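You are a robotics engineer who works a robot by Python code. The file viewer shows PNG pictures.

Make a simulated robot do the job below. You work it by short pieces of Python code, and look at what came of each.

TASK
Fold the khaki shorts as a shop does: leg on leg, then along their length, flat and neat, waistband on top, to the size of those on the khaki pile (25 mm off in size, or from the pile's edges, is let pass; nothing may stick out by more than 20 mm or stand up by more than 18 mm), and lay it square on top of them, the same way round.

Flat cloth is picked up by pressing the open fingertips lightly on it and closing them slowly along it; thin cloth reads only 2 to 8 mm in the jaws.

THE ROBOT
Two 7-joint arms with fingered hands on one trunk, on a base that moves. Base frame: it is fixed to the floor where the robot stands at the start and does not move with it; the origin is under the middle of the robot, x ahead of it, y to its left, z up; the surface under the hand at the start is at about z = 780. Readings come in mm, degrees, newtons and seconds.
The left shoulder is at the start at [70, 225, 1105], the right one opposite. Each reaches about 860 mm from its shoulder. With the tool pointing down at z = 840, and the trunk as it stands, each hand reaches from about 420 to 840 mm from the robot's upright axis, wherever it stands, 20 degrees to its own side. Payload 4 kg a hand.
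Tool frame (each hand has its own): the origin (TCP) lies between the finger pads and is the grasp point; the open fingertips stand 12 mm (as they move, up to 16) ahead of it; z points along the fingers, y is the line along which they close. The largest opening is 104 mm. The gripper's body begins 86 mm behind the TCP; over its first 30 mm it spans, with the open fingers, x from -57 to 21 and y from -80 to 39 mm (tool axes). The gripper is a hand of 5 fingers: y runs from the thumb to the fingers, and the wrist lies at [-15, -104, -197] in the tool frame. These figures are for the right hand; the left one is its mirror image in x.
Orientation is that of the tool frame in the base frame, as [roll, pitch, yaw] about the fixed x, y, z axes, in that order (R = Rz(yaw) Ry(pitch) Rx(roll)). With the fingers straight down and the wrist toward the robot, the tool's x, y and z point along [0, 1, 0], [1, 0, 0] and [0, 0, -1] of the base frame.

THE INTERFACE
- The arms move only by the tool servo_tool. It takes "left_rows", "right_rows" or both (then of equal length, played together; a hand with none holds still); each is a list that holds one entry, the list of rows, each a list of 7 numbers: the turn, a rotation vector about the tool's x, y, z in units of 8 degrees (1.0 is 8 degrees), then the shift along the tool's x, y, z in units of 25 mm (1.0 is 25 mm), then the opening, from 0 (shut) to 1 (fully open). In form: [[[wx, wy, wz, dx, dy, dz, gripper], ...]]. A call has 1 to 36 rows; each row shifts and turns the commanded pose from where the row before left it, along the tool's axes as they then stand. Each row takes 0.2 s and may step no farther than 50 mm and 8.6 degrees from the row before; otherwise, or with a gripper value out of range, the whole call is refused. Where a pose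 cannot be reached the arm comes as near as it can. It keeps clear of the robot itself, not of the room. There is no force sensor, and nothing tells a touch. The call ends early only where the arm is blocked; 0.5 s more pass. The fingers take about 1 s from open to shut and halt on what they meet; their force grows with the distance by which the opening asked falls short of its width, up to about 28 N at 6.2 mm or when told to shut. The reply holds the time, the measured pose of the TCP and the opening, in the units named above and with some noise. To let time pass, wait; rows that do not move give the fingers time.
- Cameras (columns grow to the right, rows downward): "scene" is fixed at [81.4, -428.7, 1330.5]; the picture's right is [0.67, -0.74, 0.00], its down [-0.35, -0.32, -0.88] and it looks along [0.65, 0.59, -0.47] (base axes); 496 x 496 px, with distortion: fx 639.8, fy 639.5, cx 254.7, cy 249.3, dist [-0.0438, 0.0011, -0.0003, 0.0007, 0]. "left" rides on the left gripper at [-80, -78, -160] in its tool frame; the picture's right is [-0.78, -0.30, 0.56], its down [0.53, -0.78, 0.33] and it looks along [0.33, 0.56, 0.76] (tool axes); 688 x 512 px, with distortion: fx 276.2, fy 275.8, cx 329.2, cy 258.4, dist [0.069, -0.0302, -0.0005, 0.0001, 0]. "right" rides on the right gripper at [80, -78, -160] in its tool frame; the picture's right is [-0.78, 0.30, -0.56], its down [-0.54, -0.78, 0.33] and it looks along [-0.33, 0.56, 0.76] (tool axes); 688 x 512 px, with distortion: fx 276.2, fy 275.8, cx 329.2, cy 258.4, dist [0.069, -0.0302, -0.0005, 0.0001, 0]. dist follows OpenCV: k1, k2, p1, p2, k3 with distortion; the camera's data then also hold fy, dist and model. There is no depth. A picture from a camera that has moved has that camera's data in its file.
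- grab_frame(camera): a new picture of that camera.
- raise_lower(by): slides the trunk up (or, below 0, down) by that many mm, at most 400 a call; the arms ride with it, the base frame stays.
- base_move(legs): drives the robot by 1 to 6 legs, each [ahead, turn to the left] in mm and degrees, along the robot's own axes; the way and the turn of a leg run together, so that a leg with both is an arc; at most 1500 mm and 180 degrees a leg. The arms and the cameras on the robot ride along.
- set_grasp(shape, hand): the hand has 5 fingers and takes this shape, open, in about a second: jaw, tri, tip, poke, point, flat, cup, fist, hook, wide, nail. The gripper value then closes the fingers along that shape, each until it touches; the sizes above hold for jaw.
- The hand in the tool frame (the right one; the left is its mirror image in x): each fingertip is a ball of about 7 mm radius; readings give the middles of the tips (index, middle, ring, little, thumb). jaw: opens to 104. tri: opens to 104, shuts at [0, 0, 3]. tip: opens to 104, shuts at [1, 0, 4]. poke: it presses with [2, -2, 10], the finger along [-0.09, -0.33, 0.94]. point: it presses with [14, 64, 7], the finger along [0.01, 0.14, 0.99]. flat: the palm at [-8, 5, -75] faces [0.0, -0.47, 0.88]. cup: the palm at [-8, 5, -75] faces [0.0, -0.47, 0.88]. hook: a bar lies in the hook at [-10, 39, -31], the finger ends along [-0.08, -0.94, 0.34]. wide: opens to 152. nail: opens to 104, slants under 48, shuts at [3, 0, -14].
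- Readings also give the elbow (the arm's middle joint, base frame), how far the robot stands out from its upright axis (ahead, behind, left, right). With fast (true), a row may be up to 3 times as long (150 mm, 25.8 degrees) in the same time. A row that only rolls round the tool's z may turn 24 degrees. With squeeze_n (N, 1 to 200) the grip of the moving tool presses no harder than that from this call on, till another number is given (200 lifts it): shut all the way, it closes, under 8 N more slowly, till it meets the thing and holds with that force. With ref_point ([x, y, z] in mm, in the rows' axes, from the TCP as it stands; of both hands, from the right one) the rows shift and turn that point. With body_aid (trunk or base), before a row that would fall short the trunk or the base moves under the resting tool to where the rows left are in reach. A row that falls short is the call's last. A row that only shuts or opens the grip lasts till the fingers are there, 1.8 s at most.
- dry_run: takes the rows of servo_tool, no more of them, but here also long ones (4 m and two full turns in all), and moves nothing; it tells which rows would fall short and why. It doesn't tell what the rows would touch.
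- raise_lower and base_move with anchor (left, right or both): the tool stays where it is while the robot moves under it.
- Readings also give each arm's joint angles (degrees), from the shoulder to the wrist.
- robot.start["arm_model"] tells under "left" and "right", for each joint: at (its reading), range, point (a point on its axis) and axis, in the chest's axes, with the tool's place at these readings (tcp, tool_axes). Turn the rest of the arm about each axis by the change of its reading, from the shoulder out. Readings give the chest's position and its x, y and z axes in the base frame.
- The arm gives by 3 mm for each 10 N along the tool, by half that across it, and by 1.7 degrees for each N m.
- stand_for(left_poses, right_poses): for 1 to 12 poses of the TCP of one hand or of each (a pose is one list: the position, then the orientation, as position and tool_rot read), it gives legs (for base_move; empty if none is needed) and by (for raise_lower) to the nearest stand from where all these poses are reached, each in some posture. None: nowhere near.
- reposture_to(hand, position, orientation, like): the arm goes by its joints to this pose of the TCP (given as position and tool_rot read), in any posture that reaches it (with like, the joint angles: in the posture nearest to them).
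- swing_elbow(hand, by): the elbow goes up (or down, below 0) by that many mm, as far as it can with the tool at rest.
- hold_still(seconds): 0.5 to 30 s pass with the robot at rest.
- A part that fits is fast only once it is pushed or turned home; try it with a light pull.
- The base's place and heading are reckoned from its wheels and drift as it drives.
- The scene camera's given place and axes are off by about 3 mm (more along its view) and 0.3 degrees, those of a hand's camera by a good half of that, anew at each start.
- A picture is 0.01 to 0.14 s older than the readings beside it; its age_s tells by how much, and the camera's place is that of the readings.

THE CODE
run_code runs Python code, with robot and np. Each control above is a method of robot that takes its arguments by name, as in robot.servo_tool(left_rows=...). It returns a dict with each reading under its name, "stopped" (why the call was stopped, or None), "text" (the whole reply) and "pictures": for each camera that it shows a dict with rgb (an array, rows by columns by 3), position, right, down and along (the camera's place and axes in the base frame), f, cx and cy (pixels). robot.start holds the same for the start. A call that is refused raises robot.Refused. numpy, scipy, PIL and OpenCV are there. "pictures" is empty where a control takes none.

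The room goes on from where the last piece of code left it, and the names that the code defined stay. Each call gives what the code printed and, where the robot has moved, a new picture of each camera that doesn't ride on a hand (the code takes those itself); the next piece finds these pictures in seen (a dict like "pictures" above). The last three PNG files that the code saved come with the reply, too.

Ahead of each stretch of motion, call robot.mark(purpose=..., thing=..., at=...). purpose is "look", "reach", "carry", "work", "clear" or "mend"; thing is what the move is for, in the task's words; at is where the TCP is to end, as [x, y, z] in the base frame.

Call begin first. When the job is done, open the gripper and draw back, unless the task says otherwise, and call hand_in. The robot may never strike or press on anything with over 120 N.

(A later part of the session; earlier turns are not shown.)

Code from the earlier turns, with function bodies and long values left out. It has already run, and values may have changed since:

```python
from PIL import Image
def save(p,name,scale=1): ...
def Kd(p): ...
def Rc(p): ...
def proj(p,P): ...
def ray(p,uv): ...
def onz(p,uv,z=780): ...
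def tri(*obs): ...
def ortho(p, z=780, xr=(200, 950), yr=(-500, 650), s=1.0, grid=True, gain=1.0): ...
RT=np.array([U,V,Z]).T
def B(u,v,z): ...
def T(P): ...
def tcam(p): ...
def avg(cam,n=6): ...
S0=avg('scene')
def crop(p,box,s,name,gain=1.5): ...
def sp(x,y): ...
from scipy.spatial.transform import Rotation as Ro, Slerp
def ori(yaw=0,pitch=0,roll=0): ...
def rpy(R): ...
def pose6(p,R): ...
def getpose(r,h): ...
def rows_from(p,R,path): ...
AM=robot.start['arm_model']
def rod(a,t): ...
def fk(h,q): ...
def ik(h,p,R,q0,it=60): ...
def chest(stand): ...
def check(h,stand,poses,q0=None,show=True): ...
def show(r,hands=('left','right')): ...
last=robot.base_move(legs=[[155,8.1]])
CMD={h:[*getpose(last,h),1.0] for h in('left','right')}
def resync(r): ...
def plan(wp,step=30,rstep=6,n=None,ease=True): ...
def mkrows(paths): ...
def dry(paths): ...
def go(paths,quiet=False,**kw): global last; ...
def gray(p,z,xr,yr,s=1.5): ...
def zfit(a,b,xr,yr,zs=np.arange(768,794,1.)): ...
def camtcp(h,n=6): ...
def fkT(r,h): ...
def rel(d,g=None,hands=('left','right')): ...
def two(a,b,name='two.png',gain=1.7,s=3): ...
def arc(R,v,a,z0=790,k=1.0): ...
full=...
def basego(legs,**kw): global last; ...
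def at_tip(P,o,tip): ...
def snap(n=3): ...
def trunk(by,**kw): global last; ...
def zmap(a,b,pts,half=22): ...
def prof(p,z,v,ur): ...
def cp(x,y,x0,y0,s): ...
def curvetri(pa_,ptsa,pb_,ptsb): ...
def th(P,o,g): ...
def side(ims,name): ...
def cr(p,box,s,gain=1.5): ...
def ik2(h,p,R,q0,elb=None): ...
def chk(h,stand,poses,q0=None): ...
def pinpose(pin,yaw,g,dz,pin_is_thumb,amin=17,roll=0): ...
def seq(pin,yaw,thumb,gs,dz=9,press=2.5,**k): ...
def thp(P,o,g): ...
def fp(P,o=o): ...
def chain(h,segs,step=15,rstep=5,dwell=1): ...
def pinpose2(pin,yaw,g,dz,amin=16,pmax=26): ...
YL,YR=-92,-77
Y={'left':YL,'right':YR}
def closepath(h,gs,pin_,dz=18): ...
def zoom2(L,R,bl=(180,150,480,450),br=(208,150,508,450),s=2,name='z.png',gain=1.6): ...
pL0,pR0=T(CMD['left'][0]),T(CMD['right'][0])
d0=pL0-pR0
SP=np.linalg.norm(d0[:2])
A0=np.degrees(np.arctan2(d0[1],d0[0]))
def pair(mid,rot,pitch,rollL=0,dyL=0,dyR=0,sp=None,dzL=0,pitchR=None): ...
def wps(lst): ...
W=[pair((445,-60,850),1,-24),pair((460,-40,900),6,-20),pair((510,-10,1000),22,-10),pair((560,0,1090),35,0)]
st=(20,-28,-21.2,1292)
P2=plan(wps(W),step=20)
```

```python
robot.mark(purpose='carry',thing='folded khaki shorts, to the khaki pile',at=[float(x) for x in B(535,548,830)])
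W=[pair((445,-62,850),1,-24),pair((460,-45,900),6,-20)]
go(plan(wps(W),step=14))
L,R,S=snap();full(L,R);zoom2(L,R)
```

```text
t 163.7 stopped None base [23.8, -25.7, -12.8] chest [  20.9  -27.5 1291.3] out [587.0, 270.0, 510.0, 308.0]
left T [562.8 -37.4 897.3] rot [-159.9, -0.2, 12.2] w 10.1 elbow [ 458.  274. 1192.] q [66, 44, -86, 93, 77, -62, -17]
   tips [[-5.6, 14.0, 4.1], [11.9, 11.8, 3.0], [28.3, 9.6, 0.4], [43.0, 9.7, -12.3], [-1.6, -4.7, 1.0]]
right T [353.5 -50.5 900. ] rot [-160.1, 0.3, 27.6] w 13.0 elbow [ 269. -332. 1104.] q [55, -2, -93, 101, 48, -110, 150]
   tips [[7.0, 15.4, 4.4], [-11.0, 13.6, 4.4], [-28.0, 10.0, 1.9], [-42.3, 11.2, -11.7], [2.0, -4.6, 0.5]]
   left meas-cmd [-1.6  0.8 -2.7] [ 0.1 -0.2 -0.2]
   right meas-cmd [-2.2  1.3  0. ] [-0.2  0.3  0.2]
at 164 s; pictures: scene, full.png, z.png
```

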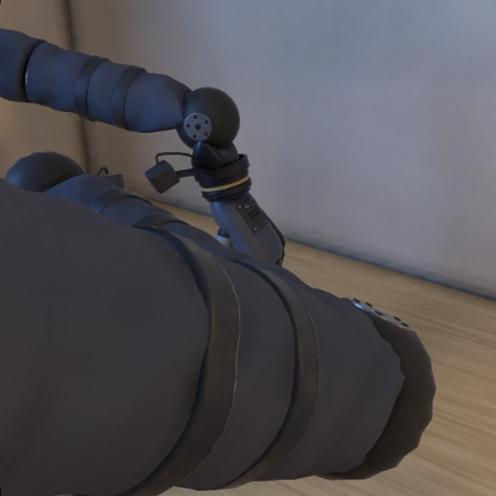

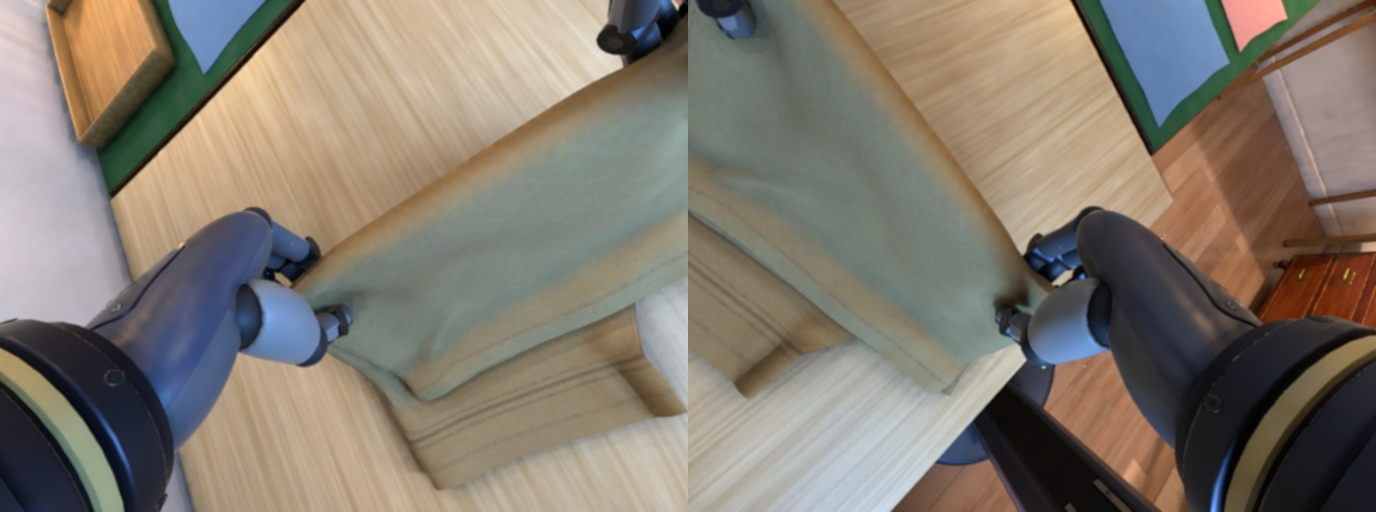

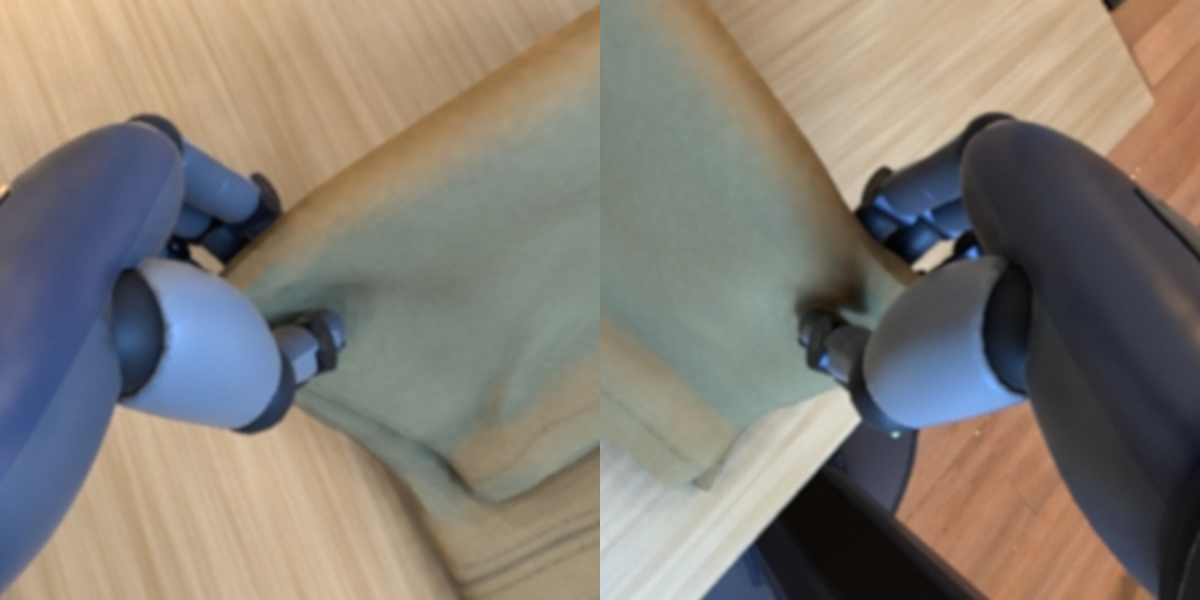

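```python
W=[pair((500,-30,995),20,-12),pair((560,-30,1085),35,0)]
P3=plan(wps(W),step=20);r=dry(P3)
if 'fall short' not in r['text']:
    go(P3)
    L,R,S=snap();full(L,R)
```

```text
every row is in reach
t 167.0 stopped None base [23.8, -25.7, -12.8] chest [  21.1  -28.6 1293.3] out [621.0, 270.0, 589.0, 308.0]
left T [ 646.6   28.5 1086.6] rot [179.9, -0.1, 41.2] w 10.1 elbow [ 416.  371. 1258.] q [75, 65, -72, 102, 85, -58, -1]
   tips [[-5.6, 14.0, 4.1], [11.9, 11.8, 3.0], [28.3, 9.6, 0.4], [43.0, 9.7, -12.3], [-1.4, -5.4, 0.7]]
right T [ 470.9  -85.  1084. ] rot [-179.8, 0.2, 56.4] w 12.8 elbow [ 329. -331. 1297.] q [91, -6, -92, 99, 59, -108, 121]
   tips [[7.0, 15.4, 4.4], [-10.5, 13.9, 4.2], [-27.7, 9.3, 1.4], [-42.3, 11.2, -11.7], [3.4, -5.0, 0.0]]
   left meas-cmd [-1.4  2.1  1.6] [-0.  -0.1 -0.2]
   right meas-cmd [-1.1  1.5 -1. ] [-0.   0.3 -0. ]
at 169 s; pictures: scene, full.png
```

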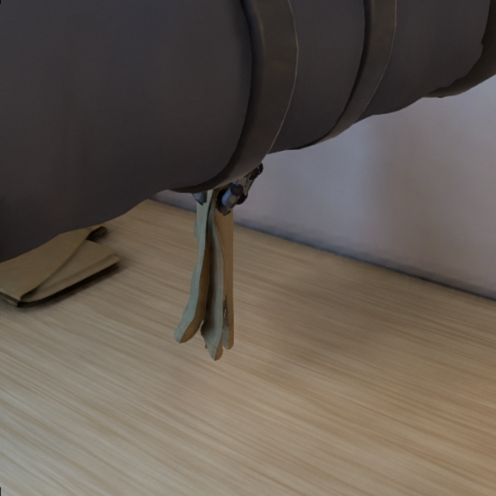

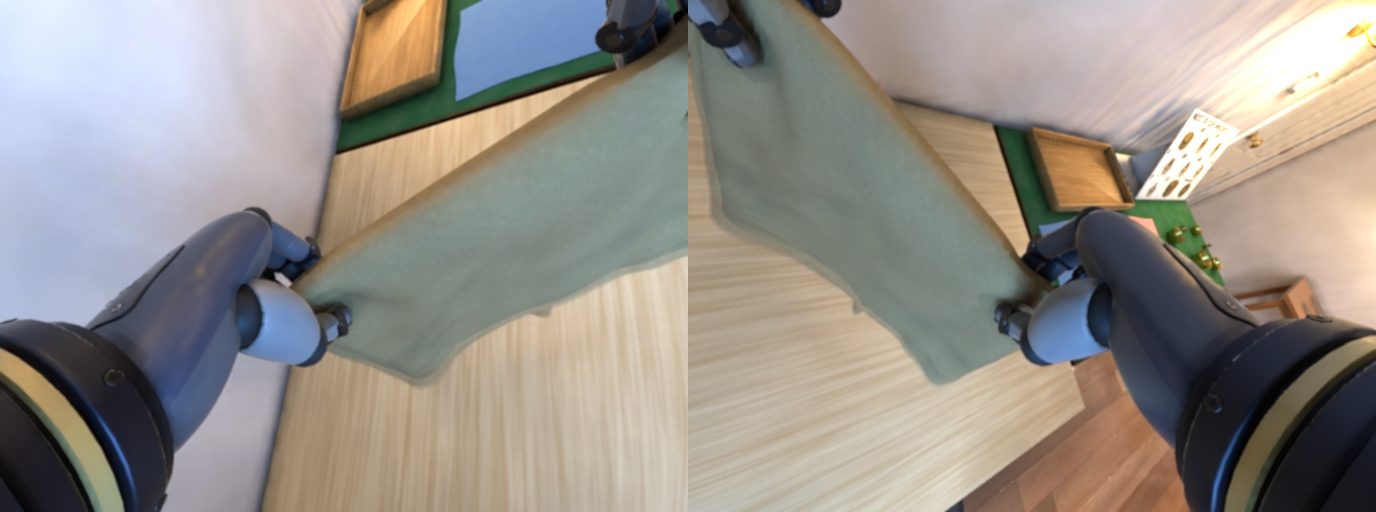

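```python
S1=robot.grab_frame(camera='scene')['pictures']['scene'];crop(S1,(140,150,300,400),4,'s.png',1.6)
basego([[165,55]])
L,R,S=snap();full(L,R)
```

```text
t 173.8 stopped None base [178.6, 18.2, 42.6] chest [ 179.9  -11.7 1291.9] out [621.0, 270.0, 588.0, 308.0]
left T [ 487.4  535.7 1085.8] rot [179.9, 0.0, 97.0] w 9.7 elbow [  72.  538. 1257.] q [75, 65, -72, 102, 84, -58, 0]
   tips [[-5.6, 14.0, 4.1], [11.9, 11.8, 3.0], [28.3, 9.6, 0.4], [43.0, 9.7, -12.3], [-1.1, -6.3, 0.9]]
right T [ 481.6  326.7 1083.7] rot [-179.9, 0.0, 112.3] w 10.9 elbow [ 605.   69. 1293.] q [91, -6, -92, 99, 59, -108, 121]
   tips [[7.0, 15.4, 4.4], [-11.5, 13.1, 3.7], [-27.7, 9.3, 1.4], [-42.3, 11.2, -11.7], [4.2, -4.5, 0.2]]
   left meas-cmd [-3.1 -4.7  0.8] [-0.  -0.1  0.2]
   right meas-cmd [-2.  -4.8 -1.3] [-0.   0.1  0.5]
at 175 s; pictures: scene, s.png, full.png
```

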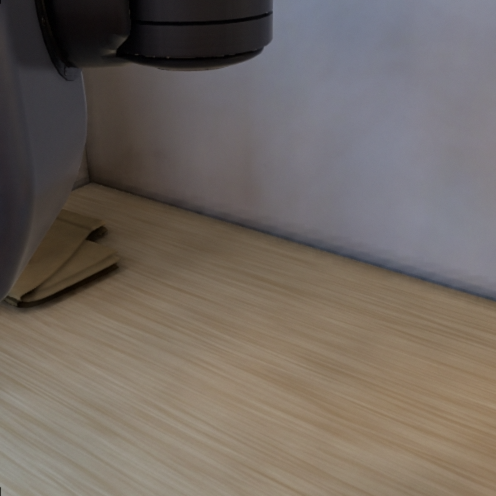

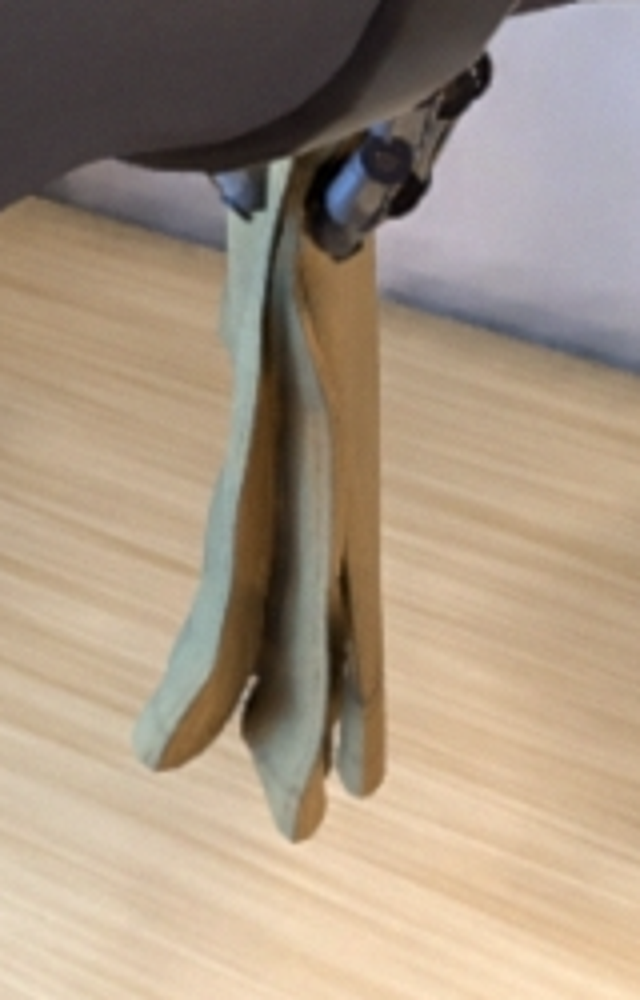

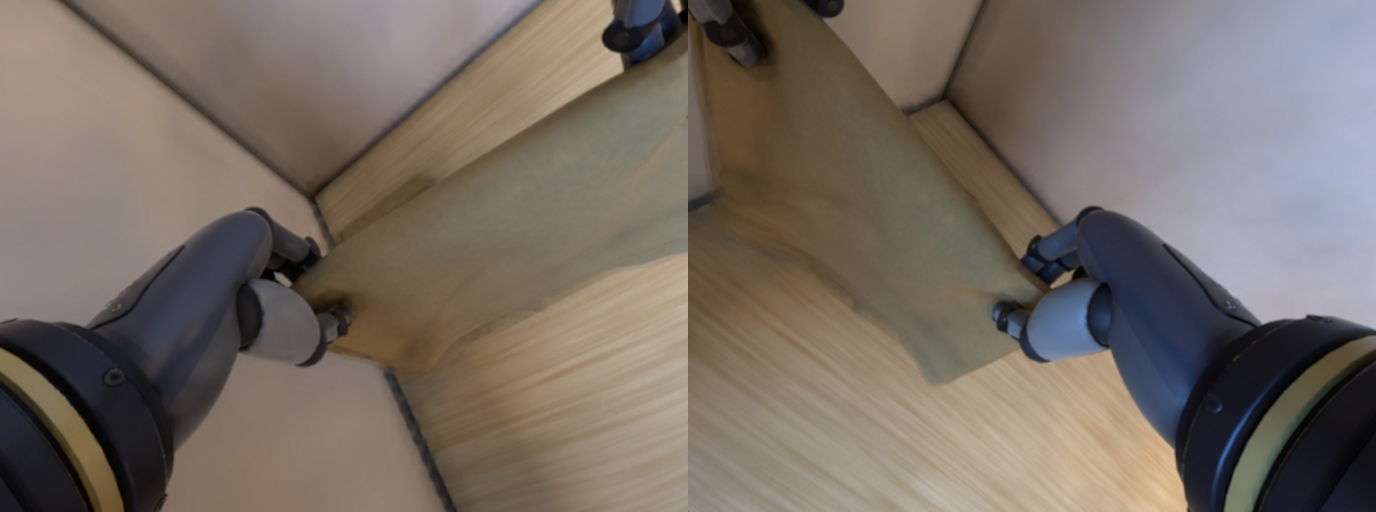

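```python
for h in Y: print(h,camtcp(h,4))
L,R,S=snap(2);full(L,R,gain=2.0)
ts=tcam(S1)
# rays to hanging ends (before the arc): intersect with vertical line at along-distance s from right hand
e=np.array([np.cos(np.radians(32.7)),np.sin(np.radians(32.7))])
for nm,px,s in [('hem outer',(140+155/4,150+770/4),-35),('hem inner leg',(140+300/4,150+840/4),-35),('waist',(140+362/4,150+797/4),55)]:
    v=ray(ts,px)[0];o_=ts['position'];t=(np.dot(np.array([472,-86])-o_[:2],e)+s)/np.dot(v[:2],e);print(nm,(o_+v*t).round())
print('corner L',onz(tcam(L),(314,196),779).round(),'corner R',onz(tcam(R),(945-688,99),779).round(),'pile corner L',onz(tcam(L),(424,172),802).round())
```

```text
left (array([-2.95, -5.75, -0.3 ]), array([0., 0., 0.]))
right (array([-1.97, -6.54, -2.2 ]), array([0., 0., 0.]))
hem outer [422. -73. 931.]
hem inner leg [ 442. -104.  909.]
waist [524. -65. 855.]
corner L [[941. 627. 779.]] corner R [[937. 632. 779.]] pile corner L [[769. 400. 802.]]
at 176 s; pictures: full.png
```

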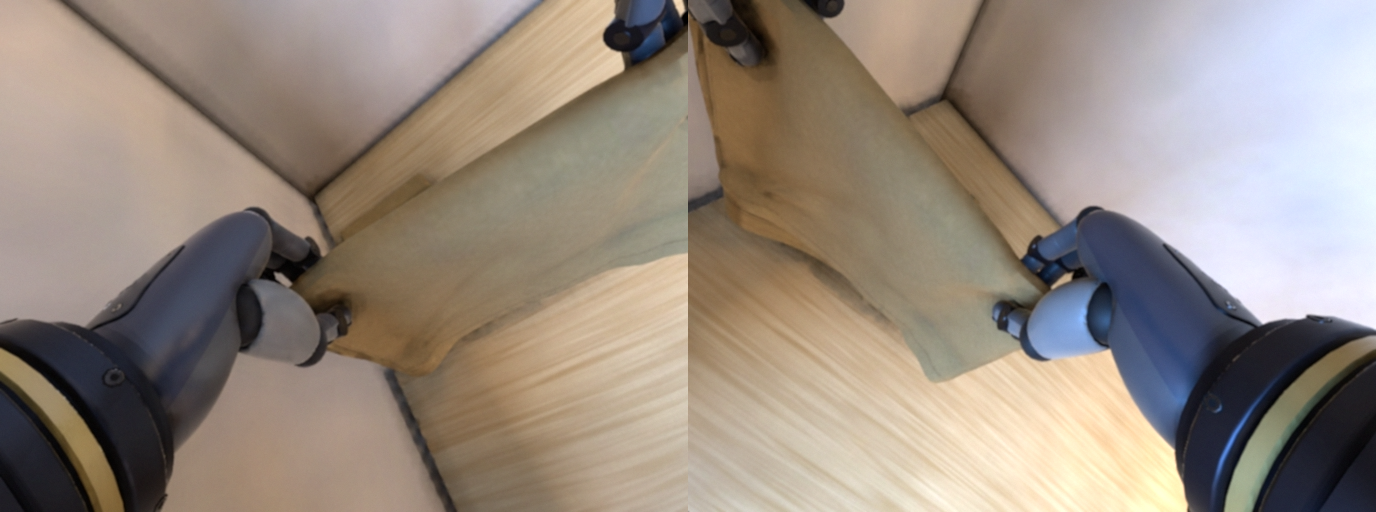

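```python
for h in Y: CMD[h][0]=CMD[h][0]+RT@np.array([-1.5,-5.0,0])
v=ray(ts,(140+300/4,150+840/4))[0];o_=ts['position'];t=(np.dot(np.array([472,-86])-o_[:2],e)+55)/np.dot(v[:2],e);print((o_+v*t).round())
pL1,pR1=T(CMD['left'][0]),T(CMD['right'][0]);d1=pL1-pR1;A1=np.degrees(np.arctan2(d1[1],d1[0]));print(pL1,pR1,A1)
RC={h:CMD[h][1].copy() for h in Y}
def lay(u,z,pitch,vm=443.5,A=92,twL=4,twR=0):
    a=np.radians(A);el=np.array([np.cos(a),np.sin(a),0]);m=np.array([u,vm,z],float)
    Q=Ro.from_rotvec(-RT@el*np.radians(pitch)).as_matrix()@Ro.from_euler('z',A-A1,degrees=True).as_matrix()
    return {'left':(tuple(m+el*SP/2),Q@RC['left']@Ro.from_euler('z',-twL,degrees=True).as_matrix(),None),'right':(tuple(m-el*SP/2),Q@RC['right']@Ro.from_euler('z',-twR,degrees=True).as_matrix(),None)}
x=lay(540,823,45);print({h:(np.round(x[h][0]),T(x[h][1][:,2]).round(2),T(x[h][1][:,1]).round(2)) for h in Y})
for u0,p0 in [(830,25),(810,25),(790,20)]:
    W=[lay(650,1085,10,vm=438,A=90),lay(u0,1065,p0),lay(u0-10,1032,p0),lay(715,960,p0+5),lay(665,948,p0+8),lay(542,823,45)]
    P4=plan(wps(W),step=35);print(u0,len(P4['left']));r=dry(P4)
```

```text
[513. -48. 838.]
[ 488.96897792  535.44398809 1085.        ] [ 482.03499602  326.46905459 1085.        ] 88.09957018895204
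{'left': (array([536., 548., 823.]), array([ 0.71,  0.02, -0.71]), array([0.7 , 0.1 , 0.71])), 'right': (array([544., 339., 823.]), array([ 0.71,  0.02, -0.71]), array([0.67, 0.29, 0.68]))}
830 26
right hand would fall short: row 25, 26 (row 25: the arm would meet the robot's body; short by 7.0 mm and 0.0 degrees; the last pose is in reach with the trunk moved by -100.0 mm; with body_aid the robot looks for a place from which the rows are in reach)
810 25
right hand would fall short: row 24, 25 (row 24: the arm would meet the robot's body; short by 9.0 mm and 1.0 degrees; the last pose is in reach with the trunk moved by -100.0 mm; with body_aid the robot looks for a place from which the rows are in reach)
790 24
right hand would fall short: row 23, 24 (row 23: the arm would meet the robot's body; short by 6.0 mm and 0.0 degrees; the last pose is in reach with the trunk moved by -100.0 mm; with body_aid the robot looks for a place from which the rows are in reach)
at 176 s; pictures: scene
```

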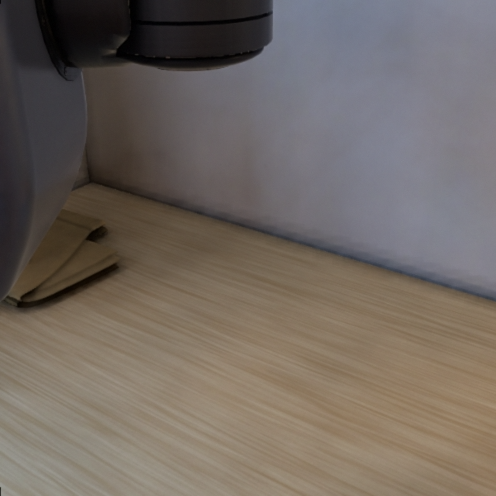

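```python
for pe,twR in [(40,0),(35,0),(30,0),(40,8),(35,8),(35,-8)]:
    u0,p0=830,25
    W=[lay(650,1085,10,vm=438,A=90),lay(u0,1065,p0),lay(u0-10,1032,p0),lay(715,960,p0+3,twR=twR/2),lay(665,948,p0+4,twR=twR/2),lay(540,823,pe,twR=twR)]
    x=lay(475,830,pe-5,twR=twR);W.append(x)
    P4=plan(wps(W),step=30);print(pe,twR,len(P4['left']),[round(T(p[0])[0]) for p in P4['right'][-6:]]);r=dry(P4)
```

```text
40 0 33 [566, 549, 531, 513, 495, 479]
right hand would fall short: row 29, 30, 31, 32, 33 (row 29: the arm would meet the robot's body; short by 11.0 mm and 1.0 degrees; no clear posture reaches the last pose from here; it does with the base -100.0 mm ahead and 0.0 to the left and the trunk moved by -300.0; it does with the tool turned by [4.0, 14.0, 4.0] degrees about the base axes; with body_aid the robot looks for a place from which the rows are in reach)
35 0 33 [566, 549, 531, 513, 495, 479]
right hand would fall short: row 30, 31, 32, 33 (row 30: the arm would meet the robot's body; short by 9.0 mm and 0.0 degrees; the last pose is in reach with the trunk moved by -400.0 mm; with body_aid the robot looks for a place from which the rows are in reach)
30 0 33 [566, 549, 531, 513, 495, 479]
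right hand would fall short: row 32, 33 (row 32: the arm would meet the robot's body; short by 9.0 mm and 1.0 degrees; the last pose is in reach with the trunk moved by -150.0 mm; with body_aid the robot looks for a place from which the rows are in reach)
40 8 33 [566, 549, 531, 513, 495, 479]
right hand would fall short: row 31, 32, 33 (row 31: the arm would meet the robot's body; short by 19.0 mm and 1.0 degrees; the last pose is in reach with the trunk moved by -500.0 mm; with body_aid the robot looks for a place from which the rows are in reach)
35 8 33 [566, 549, 531, 513, 495, 479]
right hand would fall short: row 33 (row 33: the arm would meet the robot's body; short by 16.0 mm and 1.0 degrees; the last pose is in reach with the trunk moved by -200.0 mm; with body_aid the robot looks for a place from which the rows are in reach)
35 -8 33 [566, 549, 531, 513, 495, 479]
right hand would fall short: row 29, 30, 31, 32, 33 (row 29: the arm would meet the robot's body; short by 18.0 mm and 1.0 degrees; no clear posture reaches the last pose from here; it does with the base -100.0 mm ahead and 0.0 to the left and the trunk moved by -300.0; it does with the tool turned by [6.0, 13.0, 5.0] degrees about the base axes; with body_aid the robot looks for a place from which the rows are in reach)
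at 176 s; pictures: scene
```

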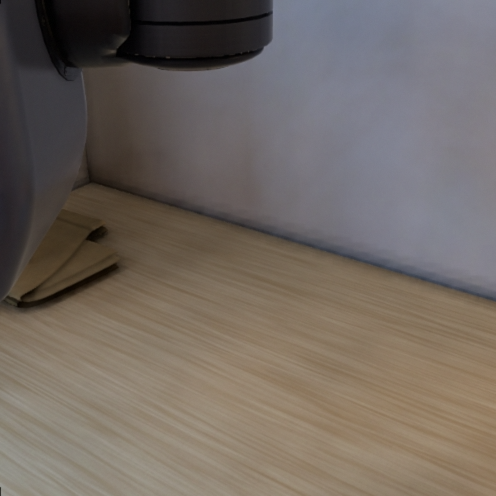

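```python
W=[lay(640,1088,10,vm=438,A=90),lay(790,1075,22),lay(832,1035,26)]
P4=plan(wps(W),step=24);print(len(P4['left']));r=dry(P4)
if 'fall short' not in r['text']:
    go(P4)
    L,R,S=snap(2);full(L,R,gain=2.0);crop(S,(0,60,250,330),4,'s.png',1.8)
```

```text
19
every row is in reach
t 180.6 stopped None base [178.6, 18.2, 42.6] chest [ 180.5  -12.  1292.8] out [891.0, 270.0, 308.0, 332.0]
left T [ 824.   550.2 1036.9] rot [154.3, 1.5, 104.5] w 7.6 elbow [ 387.  385. 1233.] q [77, 0, -46, 7, 94, -30, -54]
   tips [[-7.8, 14.2, 4.2], [11.5, 10.9, 3.3], [27.5, 8.0, 1.0], [42.9, 9.9, -12.2], [-2.5, -6.8, 1.6]]
right T [ 834.1  343.8 1029.8] rot [155.0, 6.7, 114.8] w 7.4 elbow [ 653.    4. 1271.] q [87, 8, -110, 67, 30, -71, 96]
   tips [[6.6, 15.5, 5.4], [-12.0, 11.7, 4.1], [-27.6, 6.1, -0.1], [-41.9, 8.2, -12.2], [3.9, -3.4, -0.1]]
   left meas-cmd [-4.3  2.2  1.9] [0.4 0.3 0.2]
   right meas-cmd [-1.6  4.8 -5.2] [-0.1  0.2  0.6]
at 182 s; pictures: scene, full.png, s.png
```

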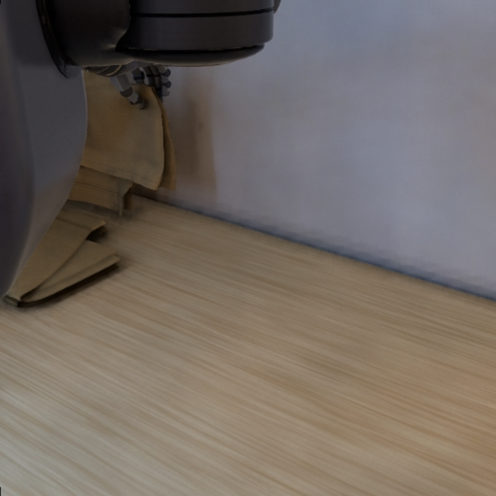

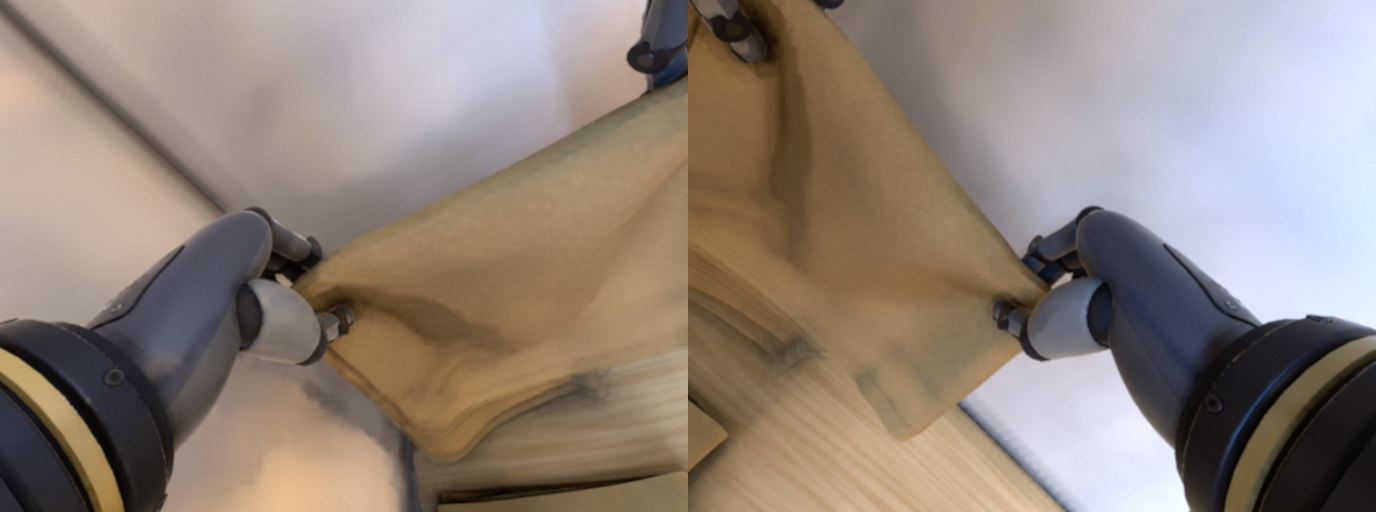

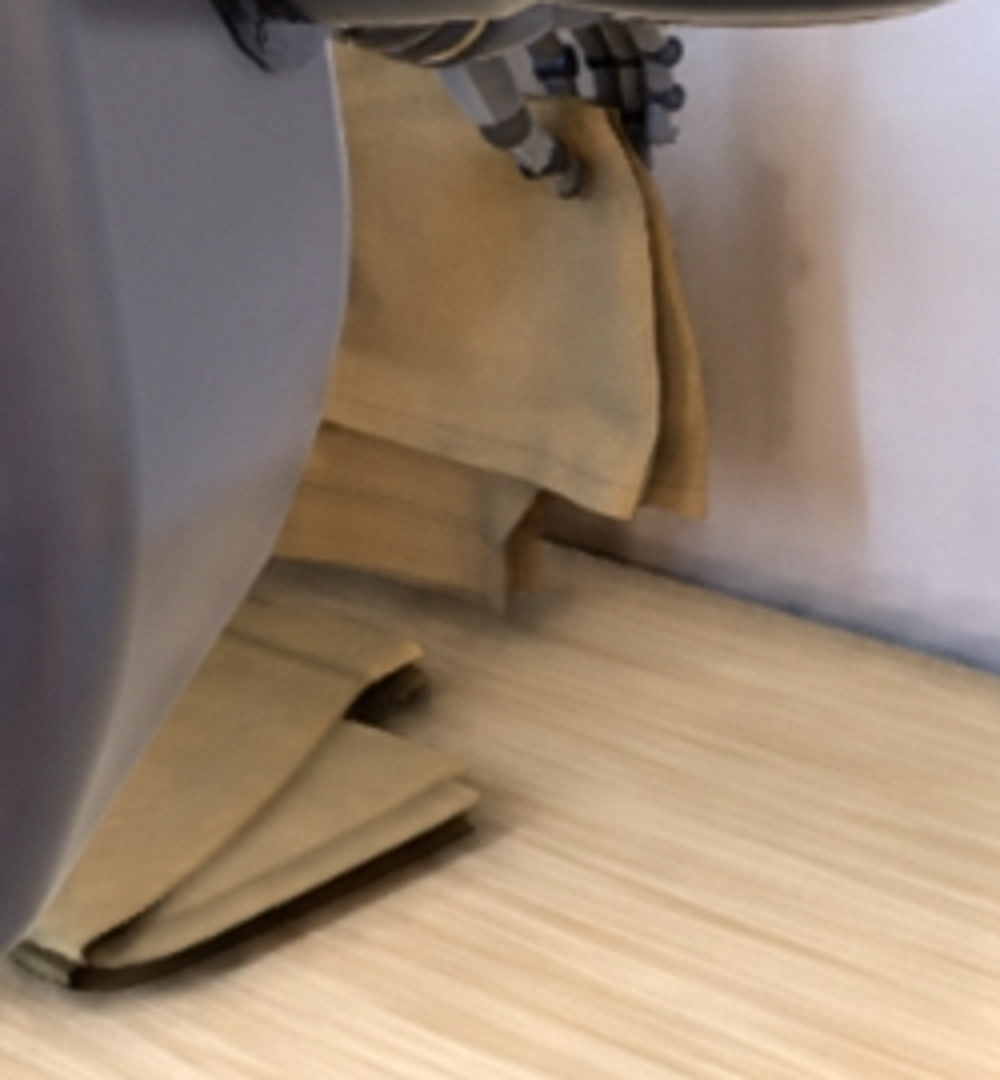

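```python
L,R,S=snap(1)
print({h:(last[h+'_grip_width']) for h in Y})
full(L,R,gain=1.8);crop(S,(60,55,200,235),6,'s.png',1.8)
zoom2(L,R,bl=(250,180,688,512),br=(0,180,438,512),s=2,gain=1.8)
g=robot.grab_frame(camera='scene');print({k:g[k] for k in g if 'width' in k or k=='t'})
```

```text
{'left': 7.6, 'right': 7.4}
{}
at 184 s; pictures: full.png, s.png, z.png
```

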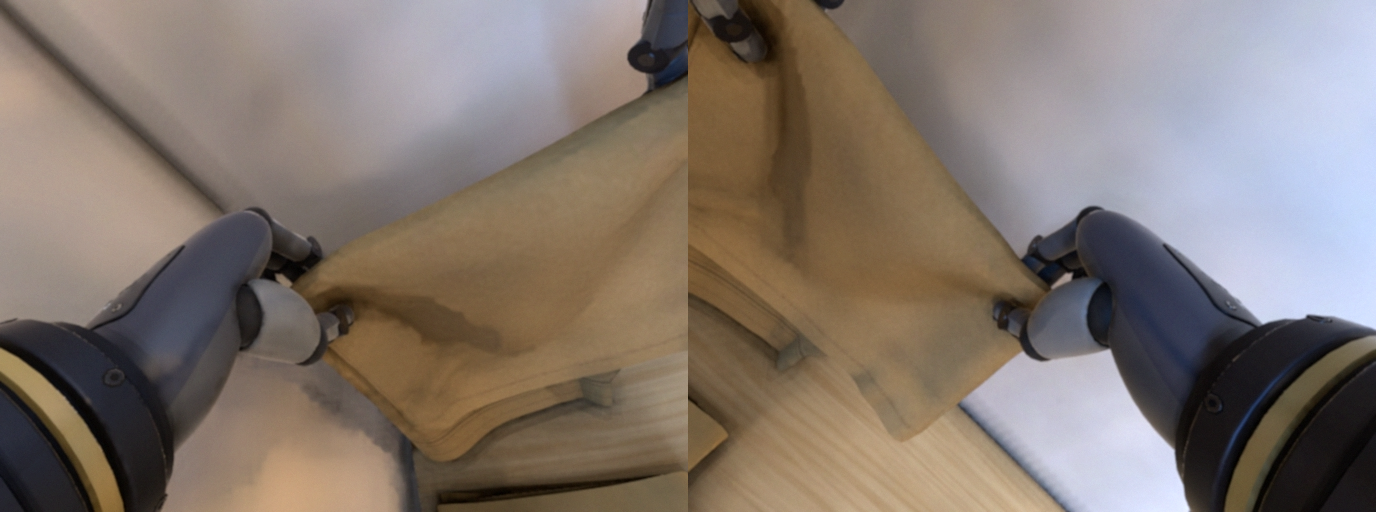

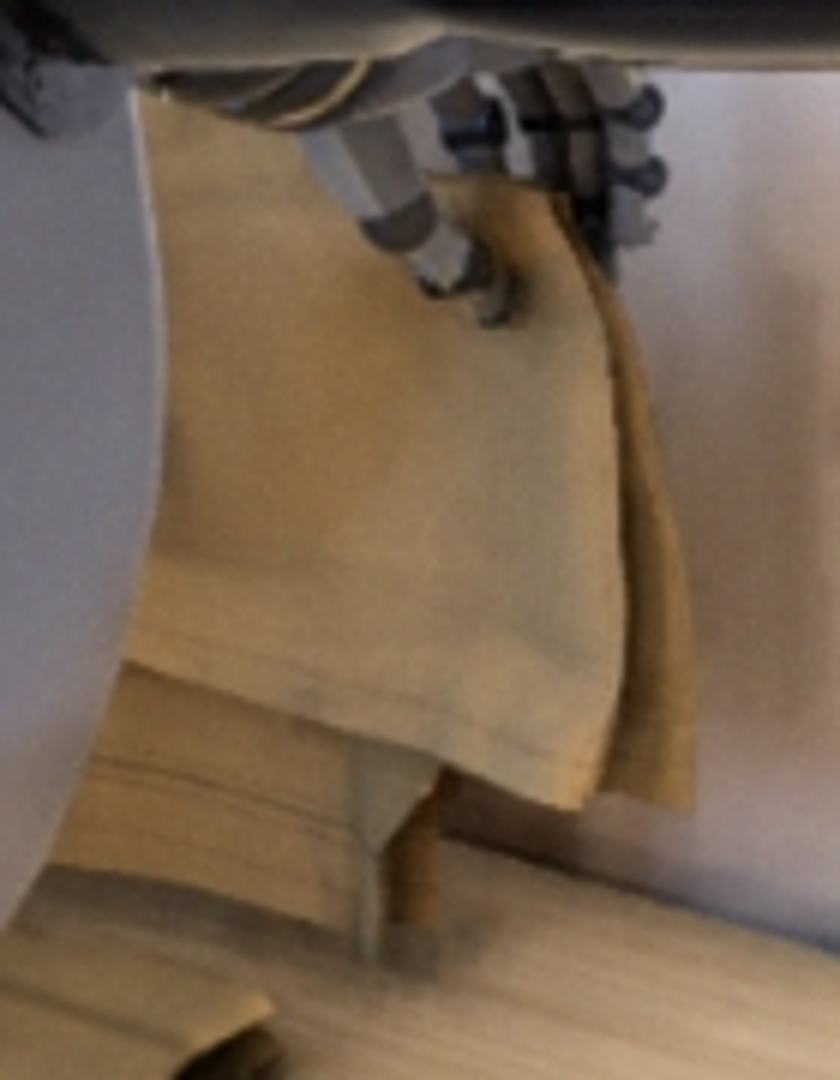

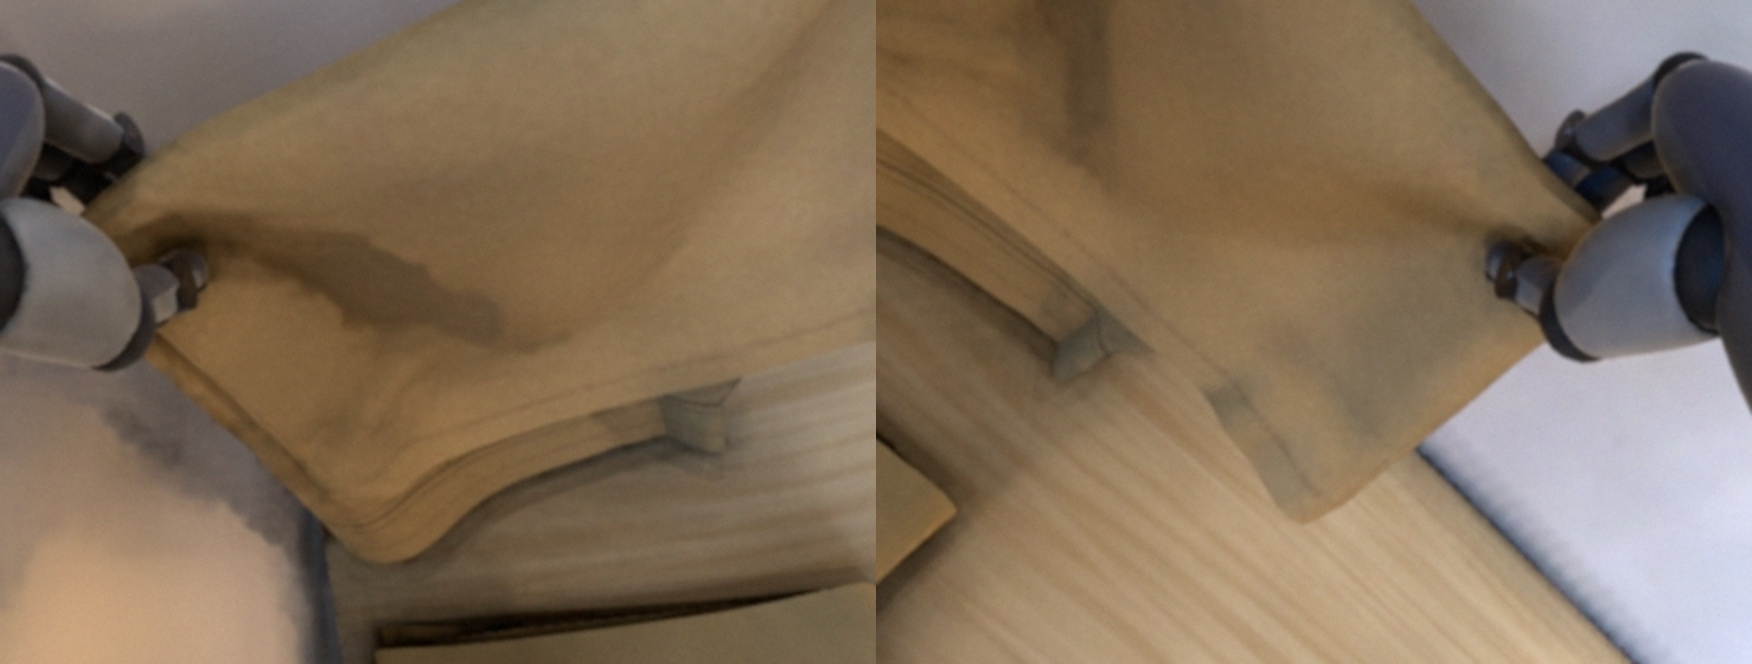

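```python
tL,tR,tS=tcam(L),tcam(R),tcam(S)
print('flap tip',tri((tL,(612,406)),(tR,(92,371.5))),tri((tL,(612,406)),(tR,(92,371.5)),(tS,(122,215.8))))
print('flap bend',tri((tL,(582.5,398.5)),(tR,(89.5,352.5))),tri((tL,(582.5,398.5)),(tR,(89.5,352.5)),(tS,(118.3,210))))
print('hem outer corner',tri((tR,(214,441)),(tS,(60+582/6,55+808/6))))
print('pile waist corner',tri((tL,(686,471)),(tR,(39,435))),onz(tL,(686,471),802).round(),onz(tR,(39,435),802).round(),onz(tS,(60+272/6,55+1010/6),802).round())
print('pile left corner',onz(tL,(439,504),802).round())
for z in (790,800,810): print('left bottom',onz(tL,(445,461),z).round())
for u in (860,880): 
    v=ray(tS,(60+692/6,55+808/6))[0];print('inner hem corner',(tS['position']+v*(u-tS['position'][0])/v[0]).round())
print(T(tL['position']*0+CMD['left'][0]),T(CMD['right'][0]),[camtcp(h,1)[0] for h in Y])
```

```text
flap tip (array([828. , 424.7, 800.5]), [0.5, 0.5]) (array([834.6, 424.7, 784.2]), [1.7, 1.7, 0.6])
flap bend (array([839.8, 441.1, 797.7]), [0.8, 0.8]) (array([843. , 441.7, 789.4]), [1.5, 0.8, 0.9])
hem outer corner (array([815.2, 308.4, 873.2]), [1.5, 1.5])
pile waist corner (array([769.1, 408.9, 817.1]), [0.8, 0.8]) [[773. 406. 802.]] [[773. 410. 802.]] [[765. 399. 802.]]
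pile left corner [[775. 598. 802.]]
left bottom [[812. 587. 790.]]
left bottom [[808. 583. 800.]]
left bottom [[805. 579. 810.]]
inner hem corner [860. 302. 860.]
inner hem corner [880. 320. 849.]
[ 828.35143317  547.98128394 1035.        ] [ 835.64856683  339.01871606 1035.        ] [array([-3.31, -0.31,  3.56]), array([-1.7 ,  3.47, -3.87])]
at 184 s; pictures: none, as the robot has not moved
```

```python
W=[lay(822,1014,27),lay(778,1008,28),lay(735,956,30,twR=1),lay(678,948,31,twR=2)]
P5=plan(wps(W),step=15);print(len(P5['left']));r=dry(P5)
if 'fall short' not in r['text']:
    go(P5)
    L,R,S=snap(1);full(L,R,gain=2.0);crop(S,(0,80,200,330),4,'s.png',1.8)
```

```text
16
every row is in reach
t 187.5 stopped None base [178.7, 18.2, 42.6] chest [ 180.5  -12.2 1292.9] out [760.0, 270.0, 494.0, 308.0]
left T [669.6 547.6 950.4] rot [149.4, 2.2, 104.3] w 7.6 elbow [ 178.  491. 1126.] q [50, 38, -62, 70, 72, -13, -9]
   tips [[-7.8, 14.2, 4.2], [11.5, 10.9, 3.3], [27.5, 8.0, 1.0], [42.9, 9.9, -12.2], [-2.5, -6.8, 1.6]]
right T [680.7 340.2 946.5] rot [150.1, 8.6, 115.9] w 7.4 elbow [ 617.   42. 1218.] q [78, -1, -118, 80, 20, -92, 113]
   tips [[6.6, 15.5, 5.4], [-12.0, 11.7, 4.1], [-27.6, 6.1, -0.1], [-41.9, 8.2, -12.2], [3.9, -3.4, -0.1]]
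   left meas-cmd [-4.8 -0.4  2.4] [-0.   0.3  0.2]
   right meas-cmd [-0.9  1.2 -1.5] [0.2 0.  0.6]
at 188 s; pictures: scene, full.png, s.png
```

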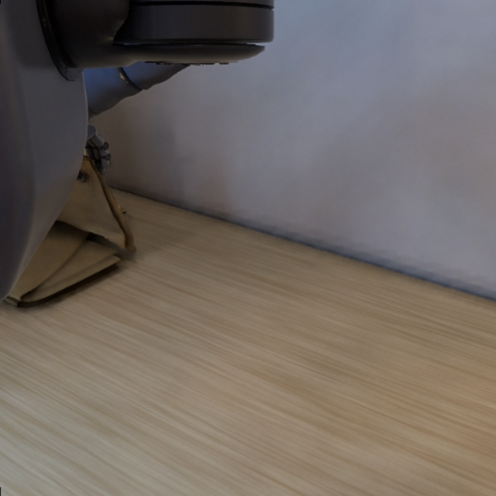

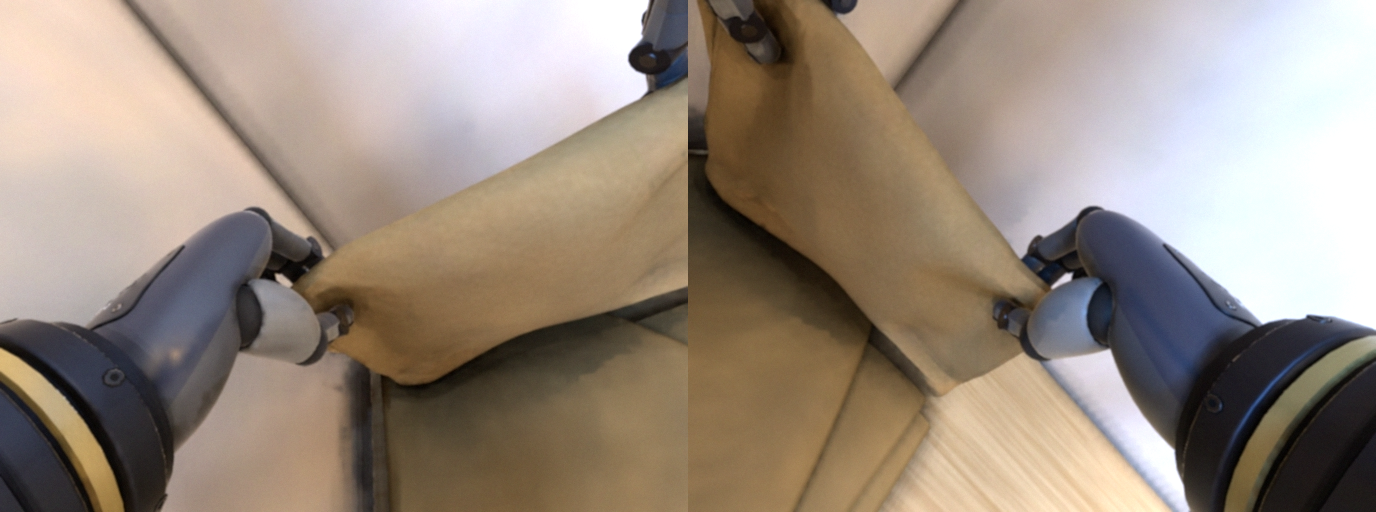

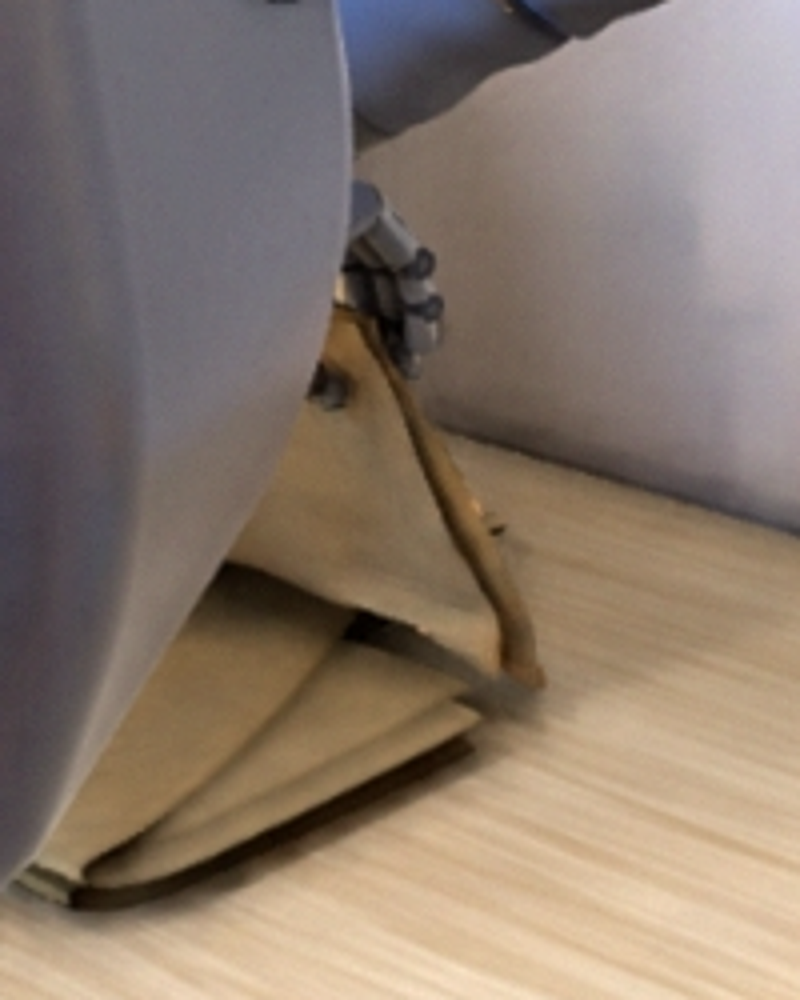

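```python
tL,tR,tS=tcam(L),tcam(R),tcam(S)
print('hem corner',tri((tR,(253,396)),(tS,(499/4,80+678/4))))
print('pile left edge',onz(tL,[(383,385),(386,450),(390,508)],802).round())
print('pile hem corners R',onz(tR,[(237,399),(240,423)],795).round(),'S',onz(tS,[(470/4,80+692/4),(482/4,80+714/4)],795).round())
a=ortho(tL,z=802,xr=(480,860),yr=(240,660),s=1.6,gain=2.5)
b=ortho(tR,z=798,xr=(480,860),yr=(240,660),s=1.6,gain=2)
I=Image.new('RGB',(a.width*2,a.height));I.paste(a,(0,0));I.paste(b,(a.width,0));I.save('o.png')
ortho(tcam(S0),z=798,xr=(440,860),yr=(240,660),s=1.6,gain=2).save('o0.png')
```

```text
hem corner (array([717.7, 300.7, 800. ]), [3.7, 3.7])
pile left edge [[713. 597. 802.]
 [651. 599. 802.]
 [612. 598. 802.]]
pile hem corners R [[712. 310. 795.]
 [697. 295. 795.]] S [[702. 306. 795.]
 [690. 288. 795.]]
at 188 s; pictures: o.png, o0.png
```

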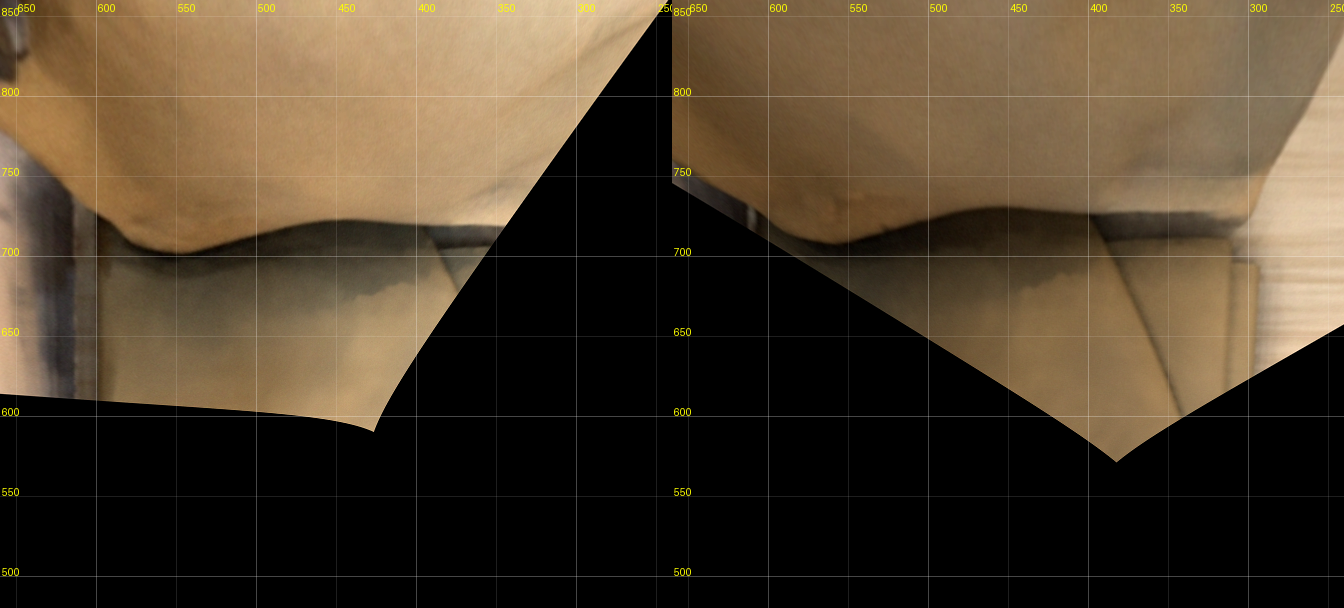

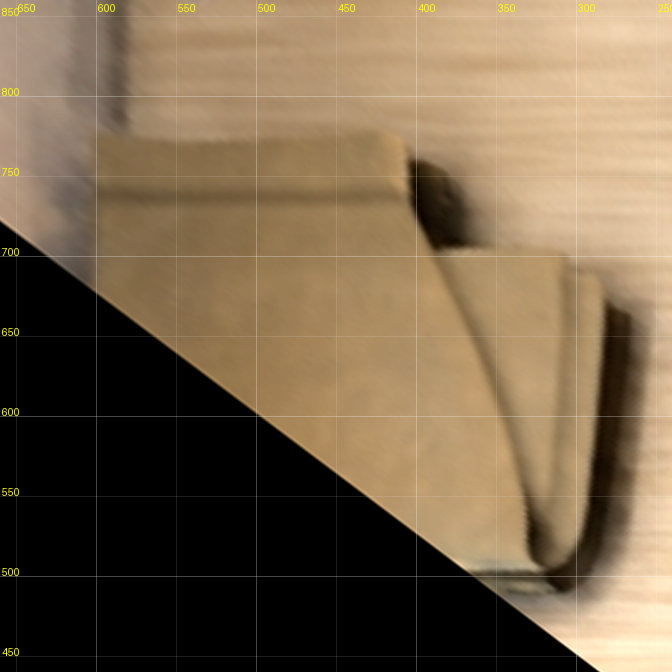

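```python
W=[lay(642,932,32,twR=3),lay(603,890,33,twR=4),lay(566,846,35,twR=5)]
P6=plan(wps(W),step=15);print(len(P6['left']));r=dry(P6)
if 'fall short' not in r['text']:
    go(P6)
    L,R,S=snap(2);full(L,R,gain=2.0);crop(S,(0,130,200,330),5,'s.png',1.8)
```

```text
13
every row is in reach
t 190.8 stopped None base [178.7, 18.2, 42.6] chest [ 180.   -12.2 1292.6] out [665.0, 270.0, 529.0, 308.0]
left T [559.2 548.3 850. ] rot [145.5, 2.3, 104.1] w 7.6 elbow [ 119.  510. 1146.] q [50, 50, -90, 73, 72, 18, 2]
   tips [[-7.8, 14.2, 4.2], [11.8, 12.2, 3.4], [27.5, 8.0, 1.0], [42.9, 9.9, -12.2], [-2.5, -6.8, 1.6]]
right T [566.8 339.  845.2] rot [146.8, 11.5, 117.7] w 7.4 elbow [ 513.   17. 1055.] q [44, -8, -99, 67, -20, -97, 99]
   tips [[6.6, 15.5, 5.4], [-12.0, 11.7, 4.1], [-28.8, 7.0, -0.4], [-41.9, 8.2, -12.2], [3.9, -3.4, -0.1]]
   left meas-cmd [-3.2  0.3  4. ] [0.1 0.4 0.2]
   right meas-cmd [-2.8  0.  -0.8] [-0.1  0.1  0.4]
at 191 s; pictures: scene, full.png, s.png
```

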